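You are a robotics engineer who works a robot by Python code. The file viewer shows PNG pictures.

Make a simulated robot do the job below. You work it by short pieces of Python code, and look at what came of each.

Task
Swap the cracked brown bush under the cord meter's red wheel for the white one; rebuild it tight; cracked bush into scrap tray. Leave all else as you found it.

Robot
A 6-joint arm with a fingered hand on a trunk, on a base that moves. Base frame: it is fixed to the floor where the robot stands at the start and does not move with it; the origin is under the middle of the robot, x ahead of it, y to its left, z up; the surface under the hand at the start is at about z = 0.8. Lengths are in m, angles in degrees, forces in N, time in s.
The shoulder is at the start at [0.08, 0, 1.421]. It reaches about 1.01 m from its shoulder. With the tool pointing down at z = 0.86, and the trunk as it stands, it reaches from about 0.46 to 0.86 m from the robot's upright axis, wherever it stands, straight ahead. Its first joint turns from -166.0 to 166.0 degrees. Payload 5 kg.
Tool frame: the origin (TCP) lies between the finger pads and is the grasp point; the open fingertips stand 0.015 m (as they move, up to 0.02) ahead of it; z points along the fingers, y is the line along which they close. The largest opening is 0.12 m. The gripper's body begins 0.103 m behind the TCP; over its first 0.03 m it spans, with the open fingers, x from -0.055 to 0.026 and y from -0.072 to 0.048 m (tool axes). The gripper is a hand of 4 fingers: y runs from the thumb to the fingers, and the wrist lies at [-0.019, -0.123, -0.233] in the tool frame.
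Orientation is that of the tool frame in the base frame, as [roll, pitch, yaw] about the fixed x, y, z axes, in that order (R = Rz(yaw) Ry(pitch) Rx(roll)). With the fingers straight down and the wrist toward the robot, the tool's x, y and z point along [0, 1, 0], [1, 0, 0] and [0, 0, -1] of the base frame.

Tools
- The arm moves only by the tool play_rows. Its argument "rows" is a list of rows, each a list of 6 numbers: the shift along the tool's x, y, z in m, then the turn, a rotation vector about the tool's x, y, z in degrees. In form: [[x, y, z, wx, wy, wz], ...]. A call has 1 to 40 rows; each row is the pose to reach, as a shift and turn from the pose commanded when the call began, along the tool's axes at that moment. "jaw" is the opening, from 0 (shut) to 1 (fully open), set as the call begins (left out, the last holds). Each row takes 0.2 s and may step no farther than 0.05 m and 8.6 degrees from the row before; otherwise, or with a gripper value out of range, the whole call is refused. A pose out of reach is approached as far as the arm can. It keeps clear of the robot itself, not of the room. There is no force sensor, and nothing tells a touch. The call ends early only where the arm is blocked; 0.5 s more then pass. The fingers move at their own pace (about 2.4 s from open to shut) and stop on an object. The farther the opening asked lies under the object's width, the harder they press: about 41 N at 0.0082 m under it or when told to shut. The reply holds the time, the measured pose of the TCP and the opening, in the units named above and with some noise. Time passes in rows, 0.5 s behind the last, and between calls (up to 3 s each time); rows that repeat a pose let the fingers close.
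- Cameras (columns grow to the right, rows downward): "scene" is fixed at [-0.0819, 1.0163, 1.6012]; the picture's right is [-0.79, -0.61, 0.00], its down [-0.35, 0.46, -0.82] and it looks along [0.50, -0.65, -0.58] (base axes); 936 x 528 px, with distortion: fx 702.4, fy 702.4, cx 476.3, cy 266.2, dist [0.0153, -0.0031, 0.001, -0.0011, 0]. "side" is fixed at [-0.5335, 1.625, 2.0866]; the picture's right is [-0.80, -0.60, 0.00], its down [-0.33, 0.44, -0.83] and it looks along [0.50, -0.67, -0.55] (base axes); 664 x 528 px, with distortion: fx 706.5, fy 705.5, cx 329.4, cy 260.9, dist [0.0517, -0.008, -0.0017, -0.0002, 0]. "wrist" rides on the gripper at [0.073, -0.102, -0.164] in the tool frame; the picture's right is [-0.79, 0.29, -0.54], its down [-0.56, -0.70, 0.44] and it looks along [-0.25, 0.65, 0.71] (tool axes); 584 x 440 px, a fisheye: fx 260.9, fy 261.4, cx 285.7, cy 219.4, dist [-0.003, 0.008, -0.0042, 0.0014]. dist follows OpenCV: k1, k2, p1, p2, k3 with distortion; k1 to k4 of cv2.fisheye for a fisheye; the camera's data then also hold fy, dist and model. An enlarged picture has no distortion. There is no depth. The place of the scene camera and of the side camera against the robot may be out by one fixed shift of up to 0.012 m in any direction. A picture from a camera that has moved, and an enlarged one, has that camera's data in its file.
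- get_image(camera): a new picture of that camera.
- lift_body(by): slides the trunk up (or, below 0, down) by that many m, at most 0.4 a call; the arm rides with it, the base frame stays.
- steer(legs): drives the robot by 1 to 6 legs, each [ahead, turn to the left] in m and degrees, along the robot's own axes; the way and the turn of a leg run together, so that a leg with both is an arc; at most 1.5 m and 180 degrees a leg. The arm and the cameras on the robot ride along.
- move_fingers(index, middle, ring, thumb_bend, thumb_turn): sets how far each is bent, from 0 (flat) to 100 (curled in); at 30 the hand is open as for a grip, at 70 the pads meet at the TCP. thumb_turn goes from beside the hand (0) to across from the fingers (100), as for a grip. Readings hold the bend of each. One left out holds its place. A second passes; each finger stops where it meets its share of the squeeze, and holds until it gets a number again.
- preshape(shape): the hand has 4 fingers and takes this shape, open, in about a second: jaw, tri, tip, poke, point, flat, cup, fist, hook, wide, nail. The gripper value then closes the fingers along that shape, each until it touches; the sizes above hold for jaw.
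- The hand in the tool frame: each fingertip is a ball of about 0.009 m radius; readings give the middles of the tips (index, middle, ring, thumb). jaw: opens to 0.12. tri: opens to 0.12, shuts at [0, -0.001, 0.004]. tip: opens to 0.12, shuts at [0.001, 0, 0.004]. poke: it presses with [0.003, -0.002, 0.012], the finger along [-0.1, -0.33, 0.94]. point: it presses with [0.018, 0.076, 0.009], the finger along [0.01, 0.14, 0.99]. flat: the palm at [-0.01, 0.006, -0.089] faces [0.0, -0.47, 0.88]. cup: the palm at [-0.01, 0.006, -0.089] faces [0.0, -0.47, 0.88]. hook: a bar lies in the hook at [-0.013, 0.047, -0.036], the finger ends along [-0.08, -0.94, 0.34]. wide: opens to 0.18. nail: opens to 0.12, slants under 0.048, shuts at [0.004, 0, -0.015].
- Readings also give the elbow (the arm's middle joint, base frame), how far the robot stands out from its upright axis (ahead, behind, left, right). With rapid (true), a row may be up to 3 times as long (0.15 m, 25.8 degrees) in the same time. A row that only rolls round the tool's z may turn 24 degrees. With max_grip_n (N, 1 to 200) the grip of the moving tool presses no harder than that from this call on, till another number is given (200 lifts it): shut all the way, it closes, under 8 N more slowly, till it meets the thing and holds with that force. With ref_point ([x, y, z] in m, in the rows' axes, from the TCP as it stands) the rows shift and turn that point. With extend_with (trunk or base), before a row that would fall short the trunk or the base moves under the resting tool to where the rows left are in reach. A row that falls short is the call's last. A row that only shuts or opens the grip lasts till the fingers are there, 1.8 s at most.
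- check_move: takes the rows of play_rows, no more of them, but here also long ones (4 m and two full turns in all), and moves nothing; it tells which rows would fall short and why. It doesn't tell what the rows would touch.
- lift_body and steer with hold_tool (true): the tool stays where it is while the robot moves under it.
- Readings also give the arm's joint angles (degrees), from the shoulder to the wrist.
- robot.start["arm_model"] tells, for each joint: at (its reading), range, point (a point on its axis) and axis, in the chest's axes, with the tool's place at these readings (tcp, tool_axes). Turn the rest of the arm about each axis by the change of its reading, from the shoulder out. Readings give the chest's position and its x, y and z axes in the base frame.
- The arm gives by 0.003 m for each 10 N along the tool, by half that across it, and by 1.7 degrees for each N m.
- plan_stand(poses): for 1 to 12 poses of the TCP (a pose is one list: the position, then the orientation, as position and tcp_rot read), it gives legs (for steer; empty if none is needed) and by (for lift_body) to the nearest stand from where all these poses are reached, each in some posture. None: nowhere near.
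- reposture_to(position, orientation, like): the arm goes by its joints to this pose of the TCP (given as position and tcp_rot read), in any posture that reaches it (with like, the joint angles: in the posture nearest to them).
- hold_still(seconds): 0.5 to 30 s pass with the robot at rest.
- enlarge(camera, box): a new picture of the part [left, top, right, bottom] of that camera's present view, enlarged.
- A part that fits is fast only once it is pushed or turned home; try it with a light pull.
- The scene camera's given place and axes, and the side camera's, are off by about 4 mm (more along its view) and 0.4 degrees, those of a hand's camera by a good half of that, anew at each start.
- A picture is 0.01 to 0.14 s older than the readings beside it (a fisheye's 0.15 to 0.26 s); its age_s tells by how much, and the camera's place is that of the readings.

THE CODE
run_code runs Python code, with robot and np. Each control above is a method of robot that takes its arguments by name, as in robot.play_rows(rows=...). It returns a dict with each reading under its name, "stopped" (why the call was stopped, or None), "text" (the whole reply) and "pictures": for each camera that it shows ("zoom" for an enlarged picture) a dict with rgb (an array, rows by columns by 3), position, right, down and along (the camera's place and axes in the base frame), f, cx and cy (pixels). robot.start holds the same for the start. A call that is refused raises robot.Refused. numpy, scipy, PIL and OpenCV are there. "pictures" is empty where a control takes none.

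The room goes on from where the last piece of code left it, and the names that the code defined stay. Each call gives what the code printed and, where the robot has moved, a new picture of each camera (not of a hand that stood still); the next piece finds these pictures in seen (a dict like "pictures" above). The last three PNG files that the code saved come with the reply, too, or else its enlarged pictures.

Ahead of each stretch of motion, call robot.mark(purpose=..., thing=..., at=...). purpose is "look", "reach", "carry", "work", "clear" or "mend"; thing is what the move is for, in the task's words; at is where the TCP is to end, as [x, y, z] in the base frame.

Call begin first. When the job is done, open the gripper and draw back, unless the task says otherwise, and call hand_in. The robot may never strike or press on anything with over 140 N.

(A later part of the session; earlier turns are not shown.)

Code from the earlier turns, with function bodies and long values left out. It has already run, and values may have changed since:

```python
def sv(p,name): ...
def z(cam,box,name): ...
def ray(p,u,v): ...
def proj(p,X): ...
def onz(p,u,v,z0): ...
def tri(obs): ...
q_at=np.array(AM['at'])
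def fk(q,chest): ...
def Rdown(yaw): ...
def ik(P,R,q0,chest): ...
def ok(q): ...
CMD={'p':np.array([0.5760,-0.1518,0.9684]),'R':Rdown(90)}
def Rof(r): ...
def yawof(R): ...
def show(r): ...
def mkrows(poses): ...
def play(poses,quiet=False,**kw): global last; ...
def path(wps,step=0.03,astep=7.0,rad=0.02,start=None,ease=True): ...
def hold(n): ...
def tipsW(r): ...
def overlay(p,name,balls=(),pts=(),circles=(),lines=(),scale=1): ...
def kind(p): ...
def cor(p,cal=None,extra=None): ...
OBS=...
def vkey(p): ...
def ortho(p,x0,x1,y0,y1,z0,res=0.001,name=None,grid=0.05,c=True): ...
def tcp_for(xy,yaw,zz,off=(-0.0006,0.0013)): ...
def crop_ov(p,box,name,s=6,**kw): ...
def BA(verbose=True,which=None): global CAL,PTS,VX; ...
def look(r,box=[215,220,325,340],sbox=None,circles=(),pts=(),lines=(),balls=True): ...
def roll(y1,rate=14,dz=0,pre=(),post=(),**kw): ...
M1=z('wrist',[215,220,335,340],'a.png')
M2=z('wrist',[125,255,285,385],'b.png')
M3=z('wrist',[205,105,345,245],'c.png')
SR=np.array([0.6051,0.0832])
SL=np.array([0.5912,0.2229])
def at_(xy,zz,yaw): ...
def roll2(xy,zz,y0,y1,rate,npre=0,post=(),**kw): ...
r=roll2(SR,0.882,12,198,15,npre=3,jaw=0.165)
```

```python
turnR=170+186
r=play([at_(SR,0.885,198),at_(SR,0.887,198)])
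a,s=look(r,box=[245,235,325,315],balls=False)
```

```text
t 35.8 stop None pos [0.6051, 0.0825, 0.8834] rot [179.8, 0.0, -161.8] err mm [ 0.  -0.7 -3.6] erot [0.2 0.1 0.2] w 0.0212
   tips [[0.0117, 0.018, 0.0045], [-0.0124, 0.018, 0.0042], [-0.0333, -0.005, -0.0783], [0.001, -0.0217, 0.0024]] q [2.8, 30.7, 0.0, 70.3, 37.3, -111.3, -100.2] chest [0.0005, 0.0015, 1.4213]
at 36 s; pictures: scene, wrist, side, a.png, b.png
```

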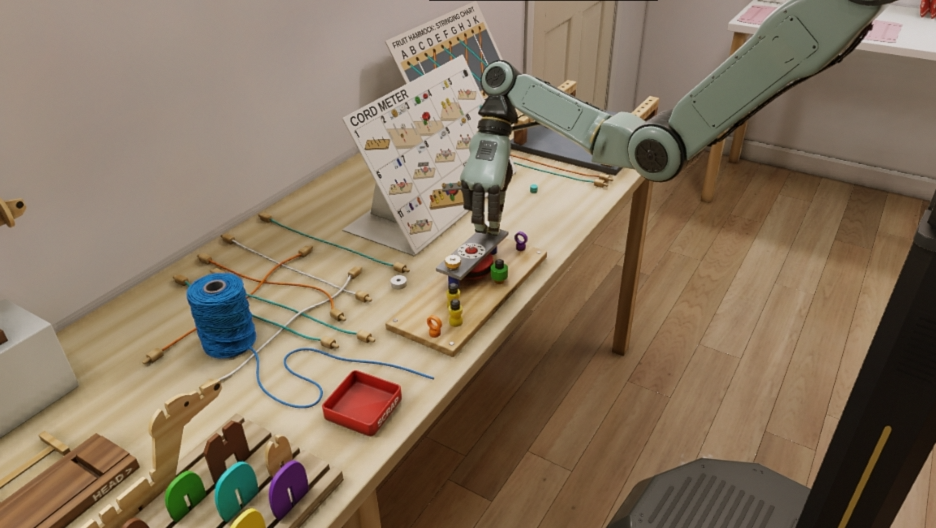

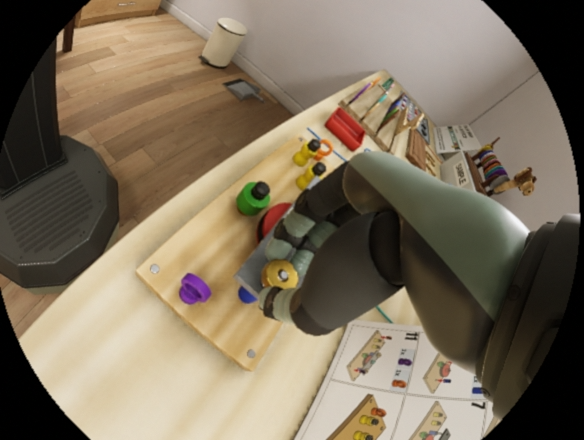

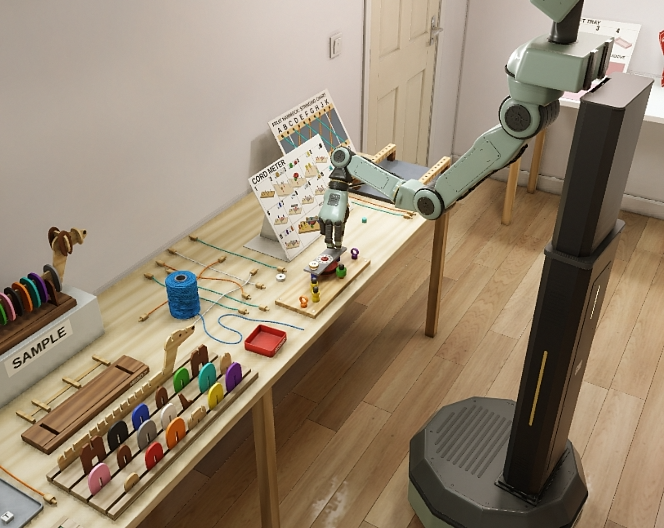

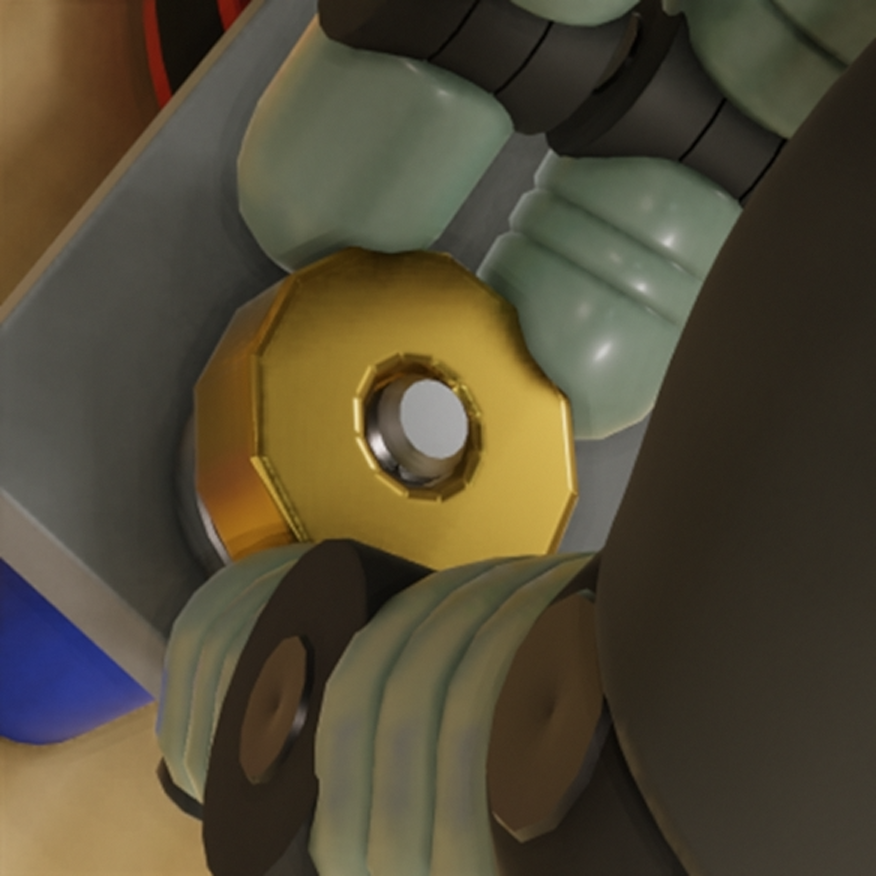

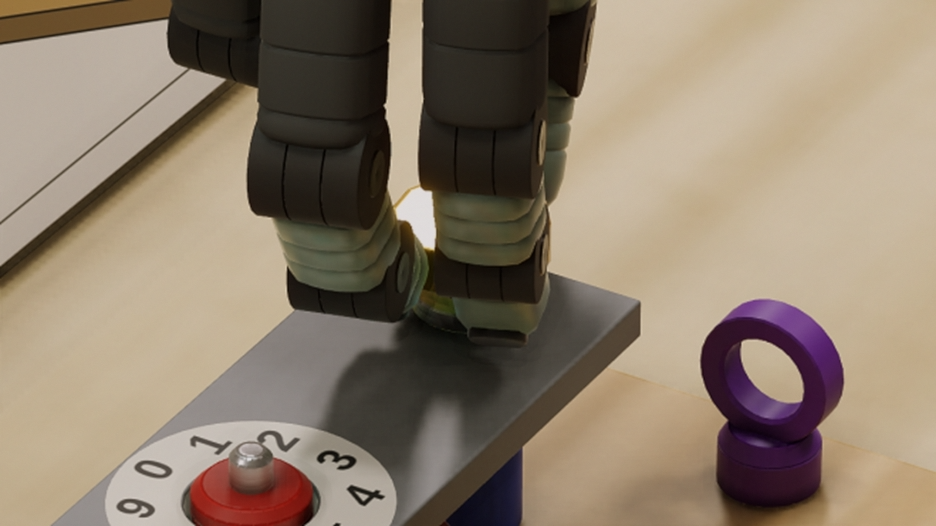

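```python
def unscrew(S,zg,y0,y1,lift=0.004):
    ycur=yawof(CMD['R']); ycur=ycur+360 if ycur<-90 else ycur
    if abs(ycur-y0)>1:
        r=roll2(S,zg,ycur,y0,19,npre=[at_(S,zg,ycur)]*2,jaw=0.33,quiet=True)
    r=roll2(S,zg+lift,y0,y1,15,npre=[at_(S,zg,y0)]*3+[at_(S,zg+lift,y0)],jaw=0.165)
    return r
r=unscrew(SR,0.8825,12,198); turnR+=186
a,s=look(r,box=[245,235,325,315],balls=False)
```

```text
t 44.0 stop None pos [0.6068, 0.083, 0.8862] rot [179.9, 0.4, -161.9] err mm [ 1.7 -0.2 -0.3] erot [ 0.2 -0.3  0.1] w 0.0205
   tips [[0.0108, 0.019, 0.0041], [-0.0124, 0.0176, 0.0047], [-0.0331, -0.0047, -0.0775], [-0.0001, -0.0203, 0.003]] q [2.8, 30.7, 0.0, 70.5, 37.3, -111.3, -100.2] chest [0.0004, 0.0, 1.4217]
at 44 s; pictures: scene, wrist, side, a.png, b.png
```

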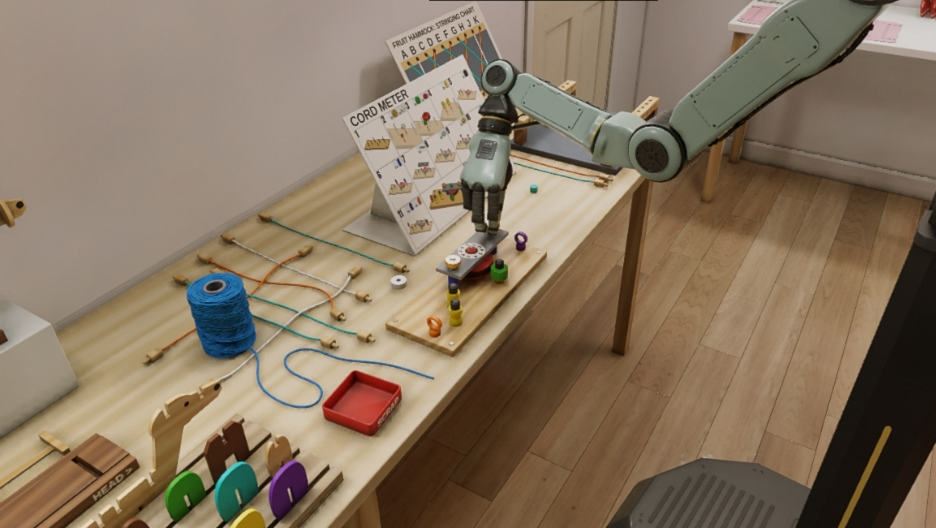

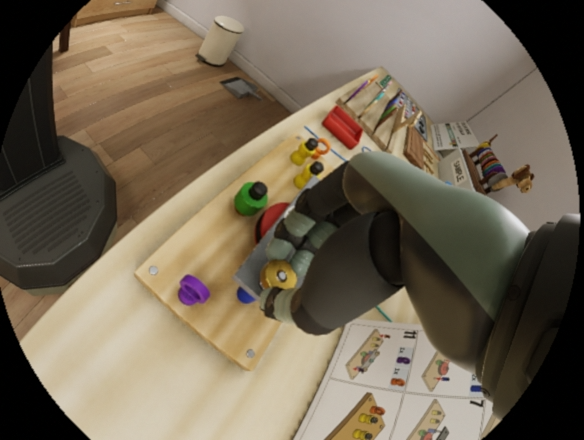

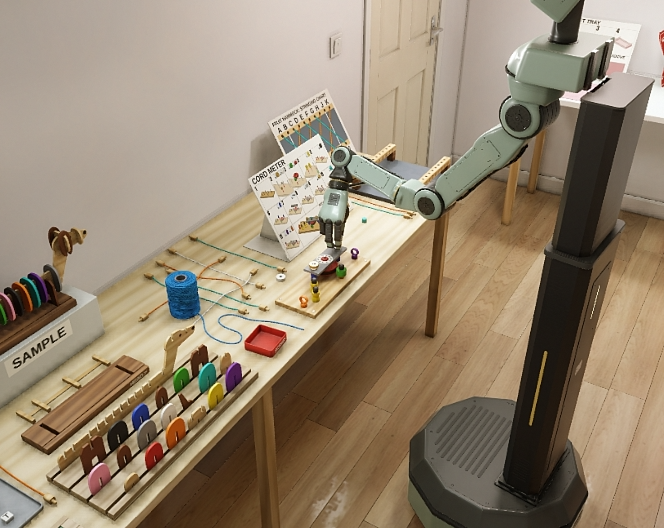

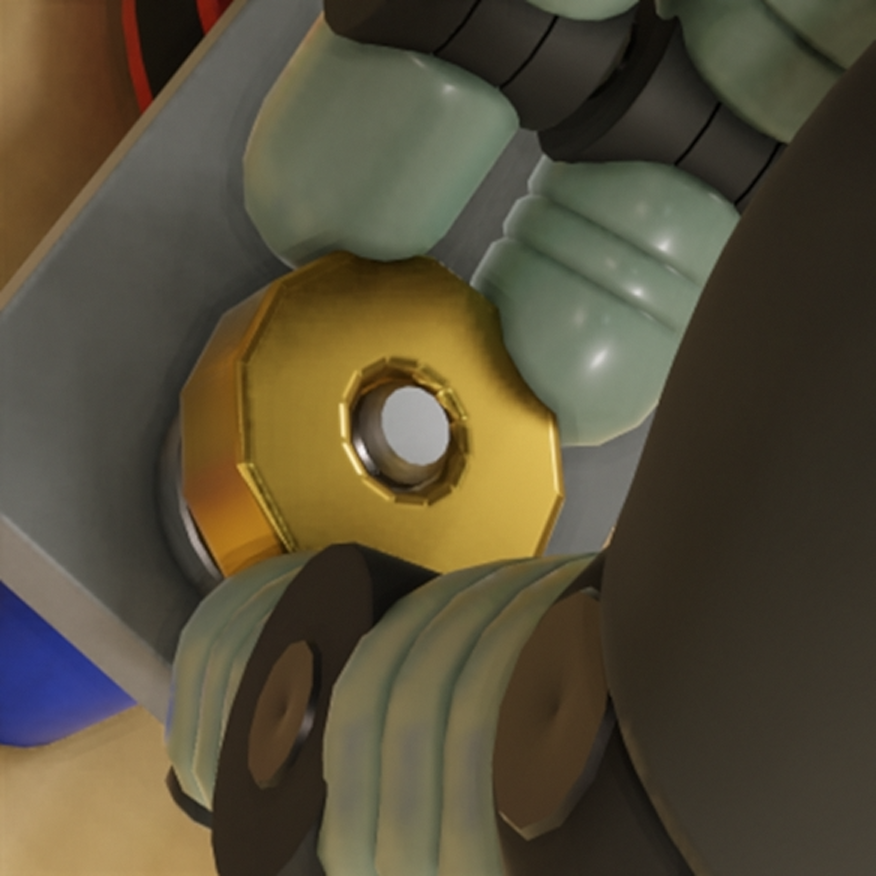

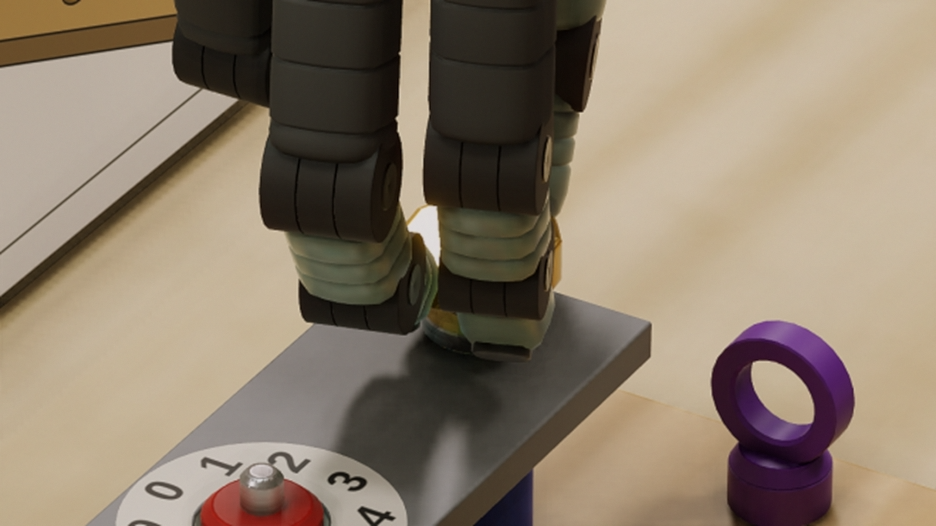

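```python
def unscrew(S,zg,y0,y1,pull=0.0045):
    ycur=yawof(CMD['R']); ycur=ycur+360 if ycur<-90 else ycur
    if abs(ycur-y0)>1:
        r=roll2(S,zg,ycur,y0,19,npre=[at_(S,zg,ycur)]*2,jaw=0.33,quiet=True)
    post=[at_(S,zg+pull*0.6,y1),at_(S,zg+pull,y1)] if pull else []
    r=roll2(S,zg,y0,y1,15,npre=3,post=post,jaw=0.165)
    return r
r=unscrew(SR,0.8825,12,198,pull=0.005); turnR+=186
a,s=look(r,box=[245,235,325,315],balls=False)
```

```text
t 52.6 stop None pos [0.6071, 0.0837, 0.8846] rot [179.8, 0.0, -161.7] err mm [ 2.   0.5 -2.9] erot [0.2 0.1 0.3] w 0.0212
   tips [[0.0112, 0.0185, 0.0044], [-0.0111, 0.0171, 0.004], [-0.0327, -0.0055, -0.0768], [-0.0004, -0.0214, 0.004]] q [2.7, 30.8, 0.0, 70.2, 37.2, -111.3, -100.2] chest [0.0007, -0.0002, 1.4211]
at 53 s; pictures: scene, wrist, side, a.png, b.png
```

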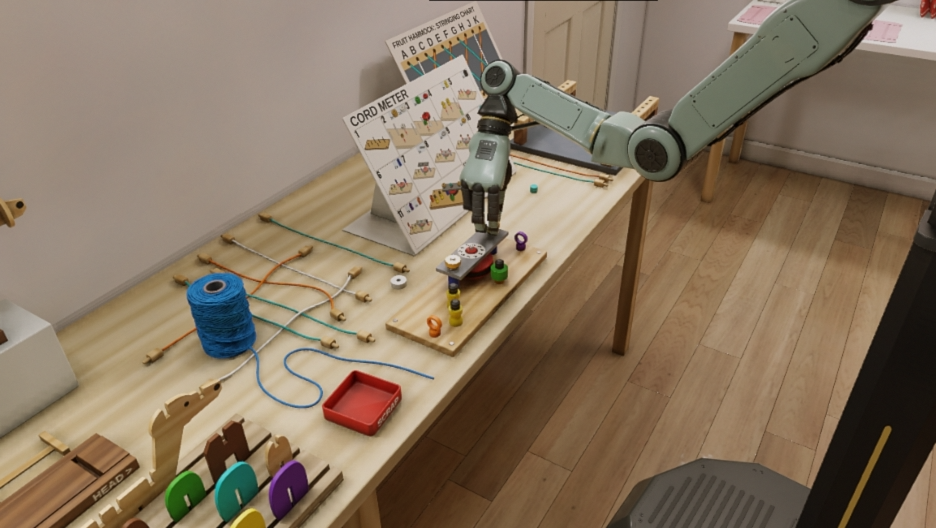

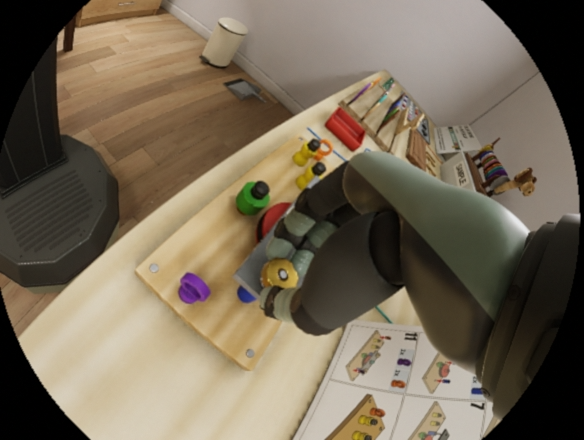

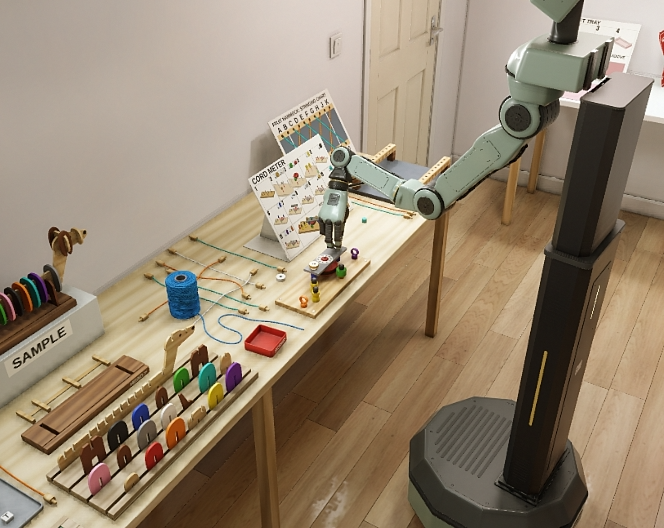

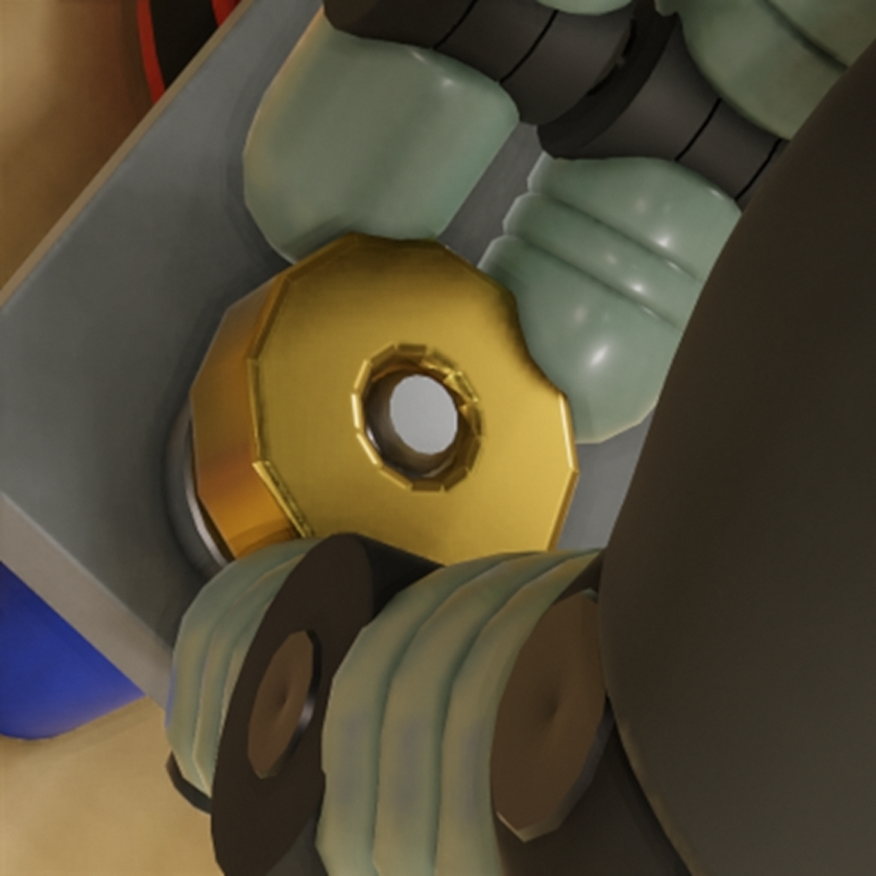

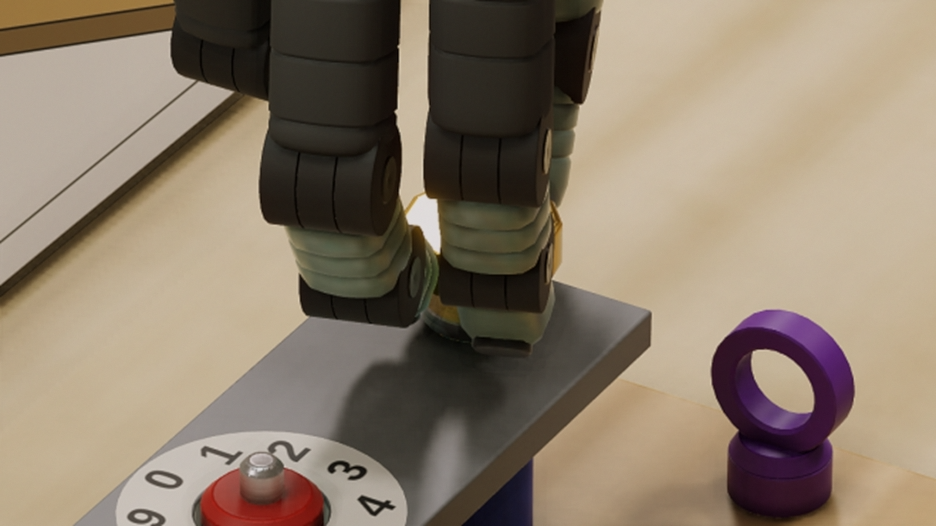

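```python
r=unscrew(SR,0.883,12,198,pull=0.005); turnR+=186
a,s=look(r,box=[245,235,325,315],balls=False)
```

```text
t 61.2 stop None pos [0.6065, 0.0854, 0.8842] rot [179.8, 0.0, -161.8] err mm [ 1.4  2.2 -3.8] erot [0.2 0.1 0.2] w 0.0202
   tips [[0.0105, 0.0178, 0.0042], [-0.0111, 0.018, 0.0048], [-0.0343, -0.0054, -0.0777], [-0.0001, -0.0219, 0.0033]] q [2.7, 30.7, 0.0, 70.4, 37.3, -111.4, -100.1] chest [0.0017, -0.0005, 1.4205]
at 61 s; pictures: scene, wrist, side, a.png, b.png
```

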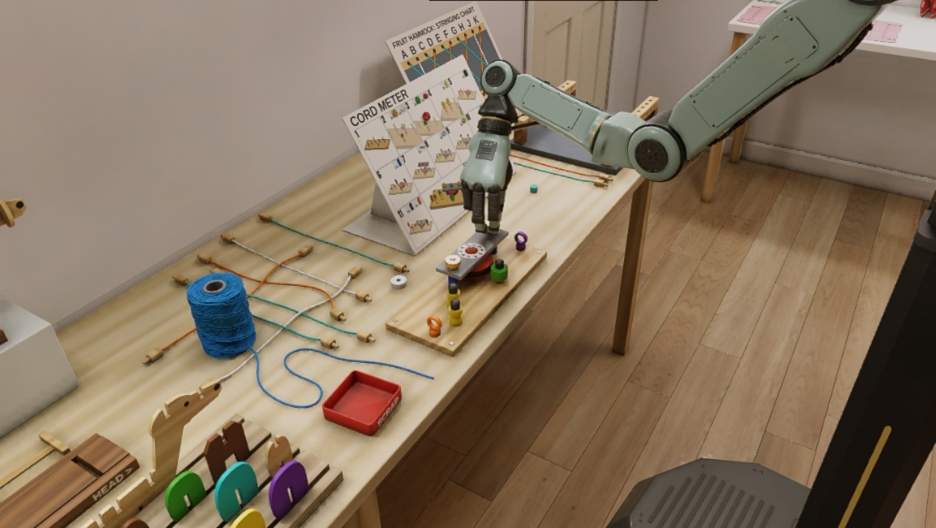

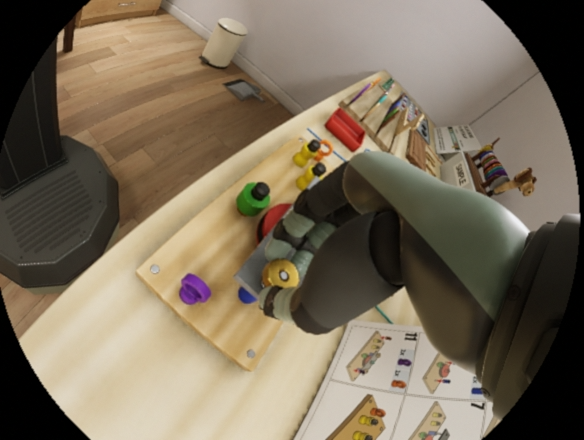

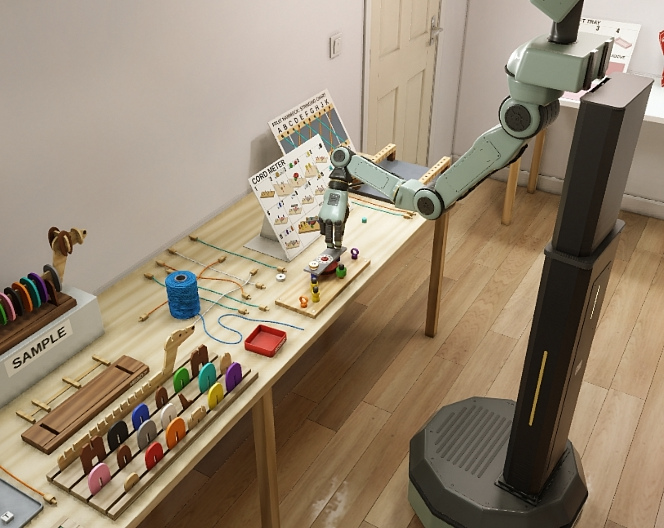

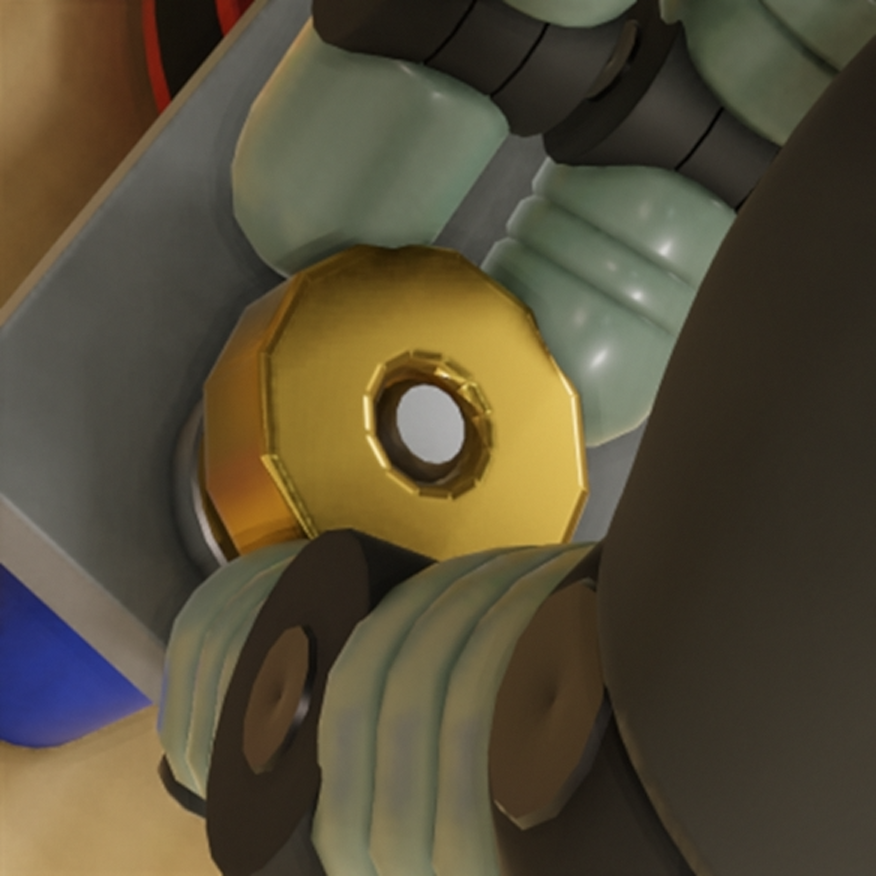

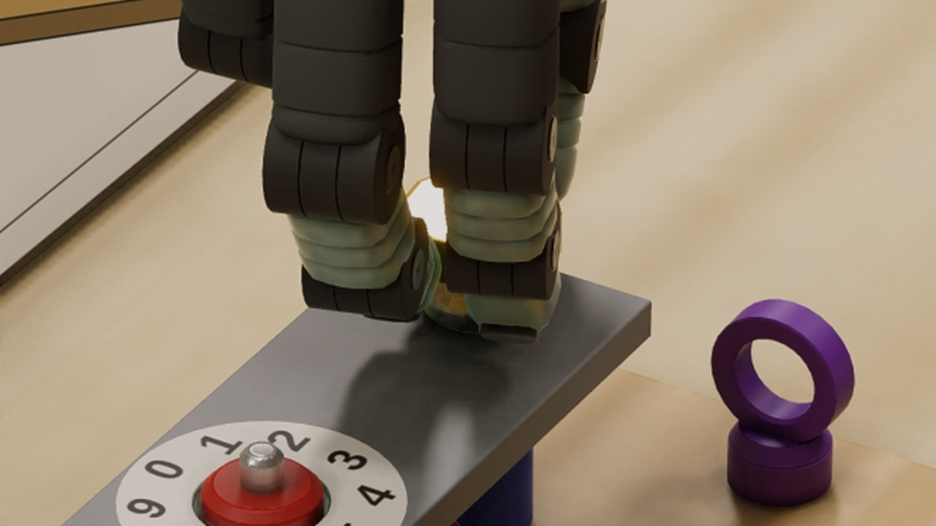

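```python
zg=0.8838
for k in range(2):
    r=unscrew(SR,zg,12,198,pull=0.005); turnR+=186; zg+=0.0007
    if r['stopped'] or r['position'][2]-CMD['p'][2]>-0.0022: break
print(turnR)
a,s=look(r,box=[245,235,325,315],balls=False)
```

```text
t 69.6 stop None pos [0.6057, 0.0837, 0.8857] rot [179.8, 0.1, -161.8] err mm [ 0.6  0.5 -3.1] erot [ 0.2 -0.   0.2] w 0.0227
   tips [[0.0115, 0.0195, 0.0044], [-0.011, 0.0179, 0.0039], [-0.0332, -0.0043, -0.0788], [0.0008, -0.021, 0.0032]] q [2.8, 30.9, 0.0, 70.1, 37.3, -111.5, -100.3] chest [0.0014, 0.0007, 1.4208]
t 77.8 stop None pos [0.6055, 0.0837, 0.8863] rot [179.9, -0.1, -161.6] err mm [ 0.4  0.5 -3.2] erot [0.1 0.1 0.4] w 0.0219
   tips [[0.0116, 0.0191, 0.0052], [-0.0101, 0.0182, 0.0036], [-0.0329, -0.0051, -0.0783], [0.0, -0.0217, 0.0039]] q [2.7, 30.9, 0.0, 70.4, 37.2, -111.7, -100.1] chest [0.0013, -0.0, 1.4212]
1286
at 78 s; pictures: scene, wrist, side, a.png, b.png
```

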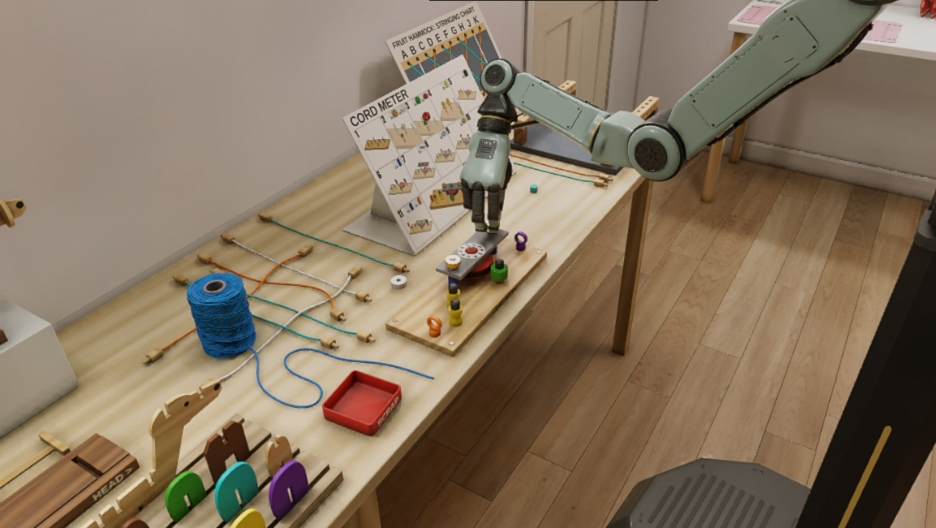

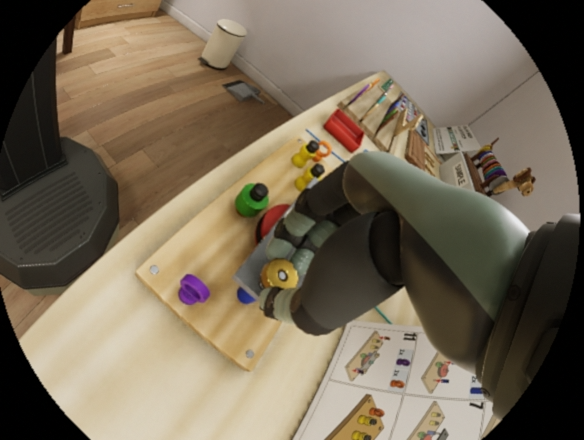

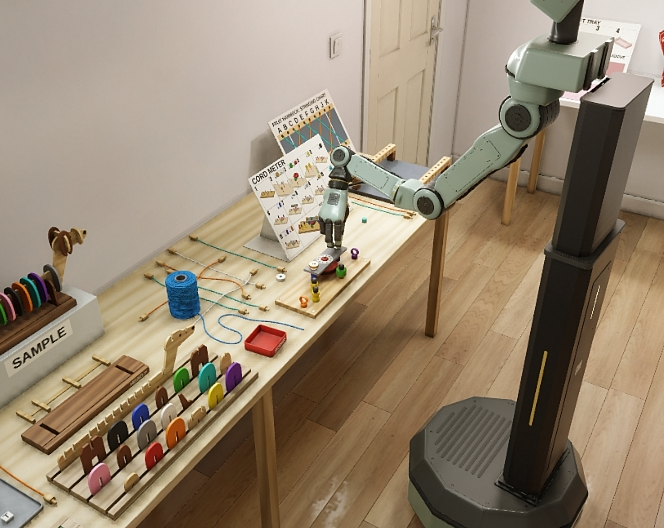

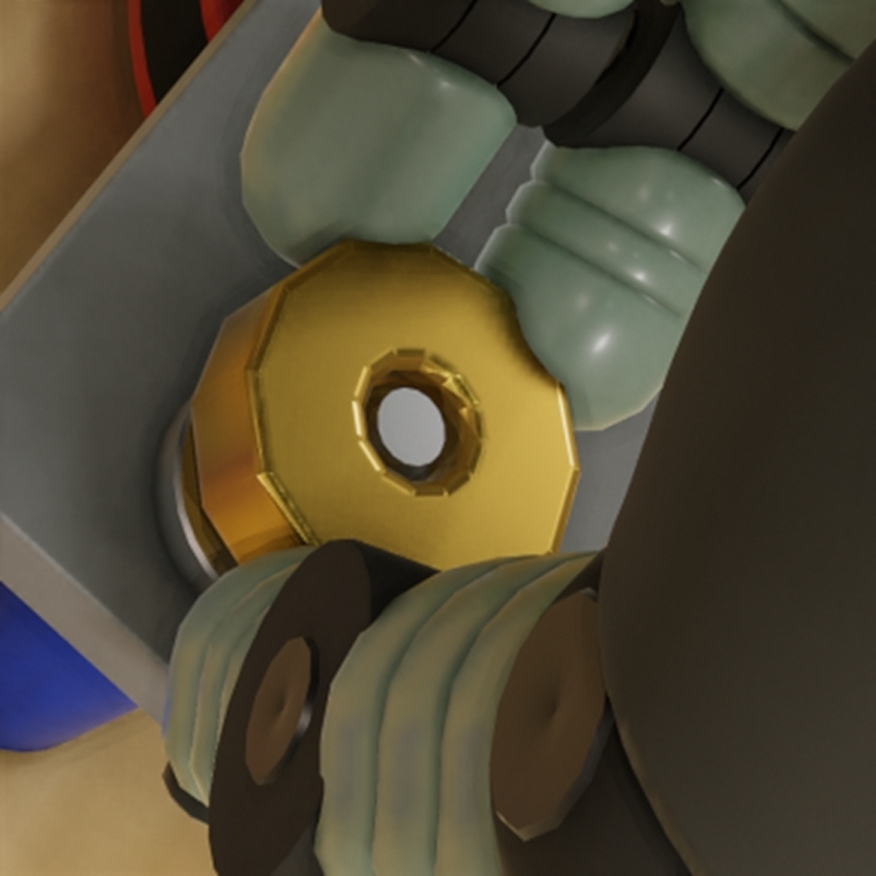

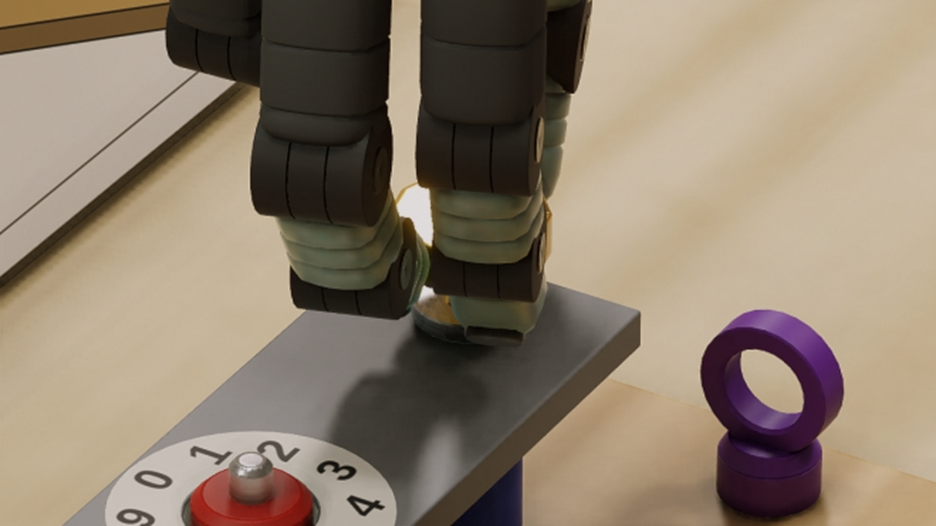

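```python
import time
t0=time.time()
for k in range(3):
    r=unscrew(SR,zg,12,198,pull=0.005); turnR+=186; zg+=0.00065
    if r['stopped'] or r['position'][2]-CMD['p'][2]>-0.0022: break
print(turnR,time.time()-t0)
a,s=look(r,box=[245,235,325,315],balls=False)
```

```text
t 86.2 stop None pos [0.6052, 0.0849, 0.8868] rot [179.7, 0.1, -161.8] err mm [ 0.1  1.7 -3.4] erot [ 0.3 -0.   0.2] w 0.022
   tips [[0.0118, 0.0179, 0.0038], [-0.0114, 0.0171, 0.0047], [-0.033, -0.0051, -0.0776], [-0.0001, -0.022, 0.0024]] q [2.8, 30.7, 0.0, 70.9, 37.6, -111.7, -99.8] chest [0.0013, -0.0008, 1.4195]
t 94.6 stop None pos [0.6055, 0.0841, 0.8915] rot [179.8, 0.3, -162.1] err mm [0.4 0.9 0.6] erot [ 0.3 -0.2 -0.1] w 0.0206
   tips [[0.0129, 0.0186, 0.0043], [-0.0121, 0.0171, 0.0041], [-0.0327, -0.0047, -0.0771], [0.0005, -0.0223, 0.0037]] q [2.9, 30.7, 0.0, 71.3, 37.6, -111.9, -99.4] chest [0.0001, 0.0003, 1.4216]
1658 14.276760578155518
at 95 s; pictures: scene, wrist, side, a.png, b.png
```

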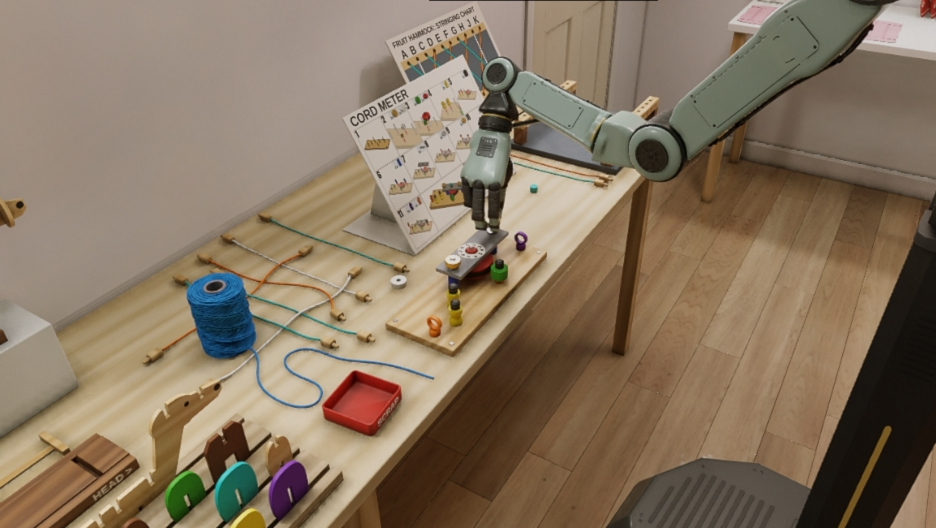

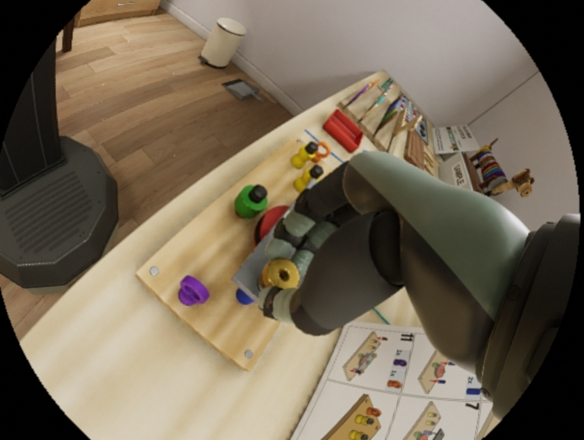

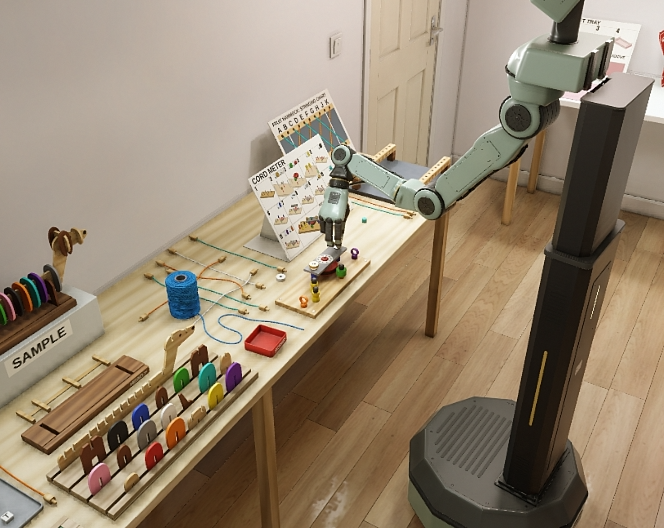

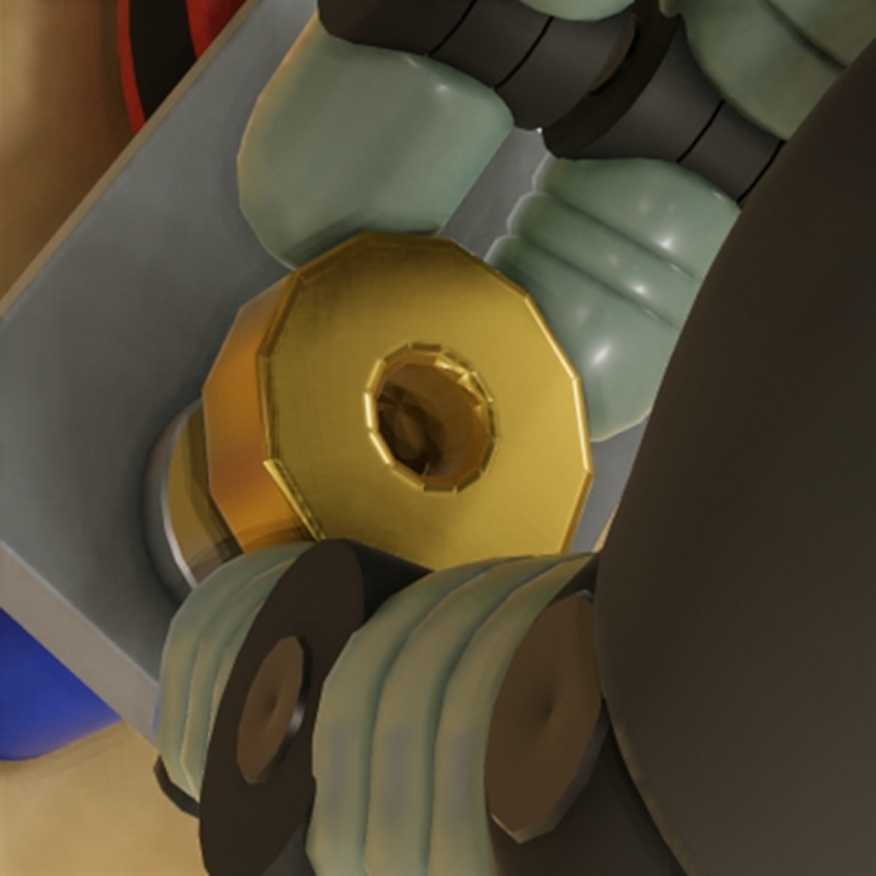

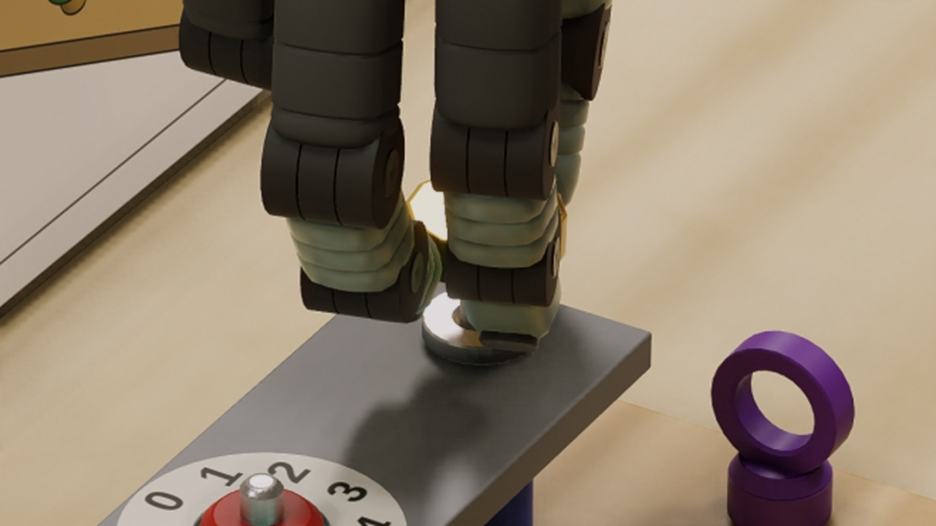

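```python
NUTPIC=a
P_NR=np.array([0.680,-0.135,0.8145])
robot.mark(purpose='carry',thing='right thumb nut to a free spot on the table',at=list(P_NR))
p0=CMD['p'].copy()
rows=[at_(SR,z_,198) for z_ in (0.894,0.899,0.906)]
rows+=path([at_(SR+[0.003,-0.01],0.918,194),([0.65,-0.05,0.905],Rdown(150)),(P_NR+[0,0,0.04],Rdown(112)),(P_NR+[0,0,0.008],Rdown(110))],step=0.03,astep=7.8,rad=0.03,start=rows[-1])
rows+=[(P_NR+[0,0,0.003],Rdown(110)),(P_NR,Rdown(110))]
r=play(rows)
a,s=look(r,box=[245,235,325,315],balls=False)
```

```text
t 98.9 stop None pos [0.68, -0.1346, 0.815] rot [-179.9, 0.2, 110.0] err mm [0.  0.4 0.5] erot [-0.2  0.  -0. ] w 0.021
   tips [[0.0107, 0.0192, 0.0049], [-0.0121, 0.0175, 0.0047], [-0.0329, -0.0062, -0.0762], [-0.0001, -0.0212, 0.003]] q [21.5, 21.7, 0.0, 73.4, 25.3, -67.8, -45.4] chest [-0.0003, 0.0003, 1.4216]
at 99 s; pictures: scene, wrist, side, a.png, b.png
```

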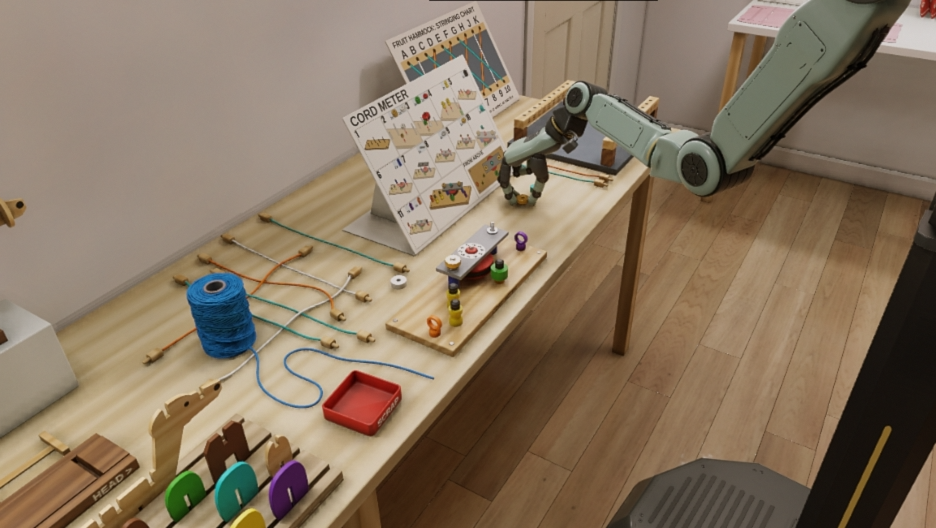

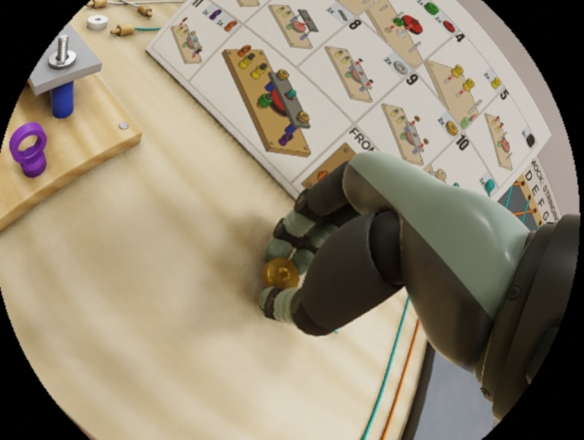

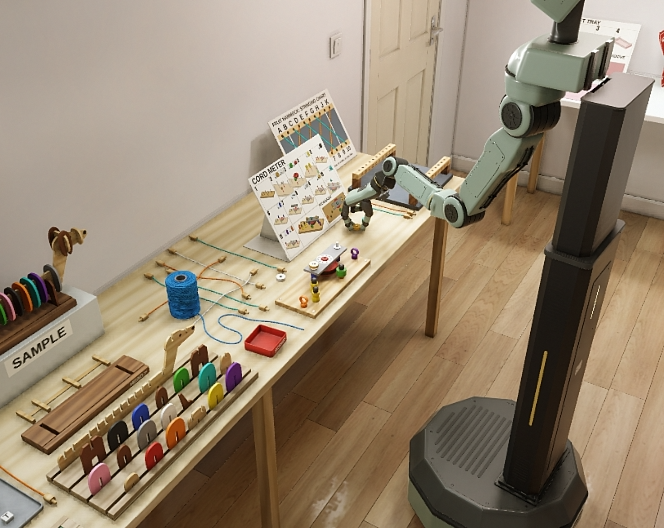

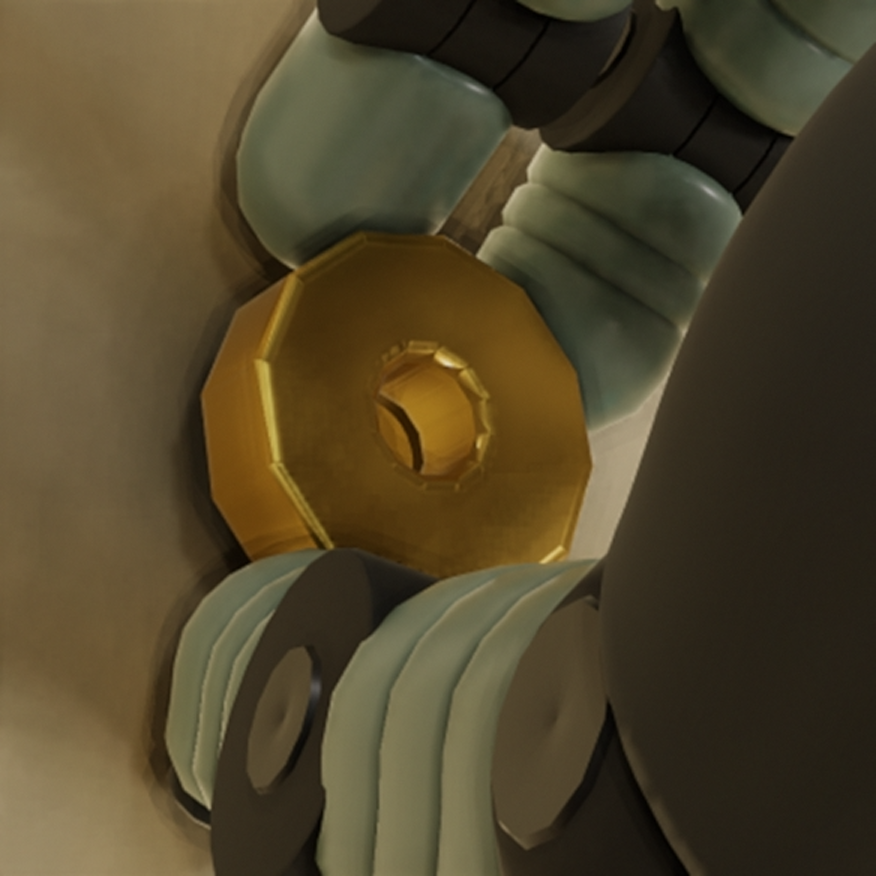

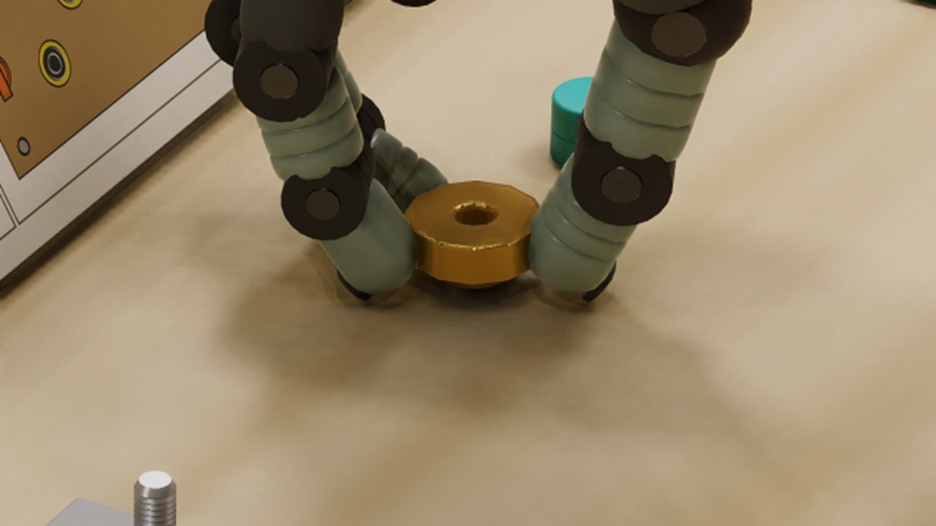

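```python
robot.mark(purpose='clear',thing='right thumb nut',at=list(P_NR+[0,0,0.04]))
r=play(hold(1),jaw=0.35,quiet=True)
NR1=z('wrist',[245,235,325,315],'c.png'); rNR=r
q=q_at.copy()
for yaw in (10,14,18,90,160,220,224,228):
    q,e=ik(np.array([*SL,0.886]),Rdown(yaw),q,np.array([0.001,0.001,1.4205]));print(yaw,np.round(q,1),e)
robot.mark(purpose='reach',thing='left thumb nut',at=[*SL,0.881])
p0=CMD['p'].copy()
rows=path([(p0+[0,0,0.05],Rdown(107)),([0.645,0.0,0.925],Rdown(72)),([0.60,0.18,0.925],Rdown(28)),at_(SL,0.918,19),at_(SL,0.900,18)],step=0.035,astep=7.5,rad=0.035)
rows+=[at_(SL,z_,18) for z_ in (0.894,0.888,0.884,0.882,0.881,0.881)]
r=play(rows,jaw=0.37)
a,s=look(r,box=[245,235,325,315],balls=False,circles=[([*SL,0.884],0.0025)])
```

```text
10 [ -35.9   30.3    0.    71.3  -36.6 -114.7  104. ] 3.850383679821144e-11
14 [ -36.1   29.     0.    73.6  -37.3 -113.2  100.2] 4.4982917384183583e-07
18 [ -36.3   27.6    0.    75.8  -37.9 -111.6   96.4] 4.3469205011554134e-07
90 [-27.6   9.8   0.  102.4 -16.5 -79.   25.9] 4.144804758070059e-12
160 [-11.6  18.    0.   91.   30.9 -87.8 -53.7] 2.457647855063397e-09
220 [ -13.1   37.4    0.    58.8   35.1 -110.9 -108.4] 1.032891088985158e-06
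224 [ -13.6   38.8    0.    56.3   34.  -112.  -112.1] 3.504108205786581e-07
228 [ -14.1   40.1    0.    53.9   32.9 -113.  -116. ] 3.474434434132468e-07
t 104.8 stop None pos [0.5909, 0.223, 0.8814] rot [-179.9, 0.0, 17.9] err mm [-0.3  0.1  0.4] erot [ 0.1  0.  -0.1] w 0.0429
   tips [[0.0103, 0.0304, 0.0054], [-0.0118, 0.0316, 0.0049], [-0.0331, -0.0092, -0.0661], [-0.0001, -0.0326, 0.0032]] q [-36.2, 27.6, 0.0, 74.9, -37.7, -110.9, 97.0] chest [-0.0002, 0.0004, 1.4216]
at 105 s; pictures: scene, wrist, side, c.png, a.png, b.png
```

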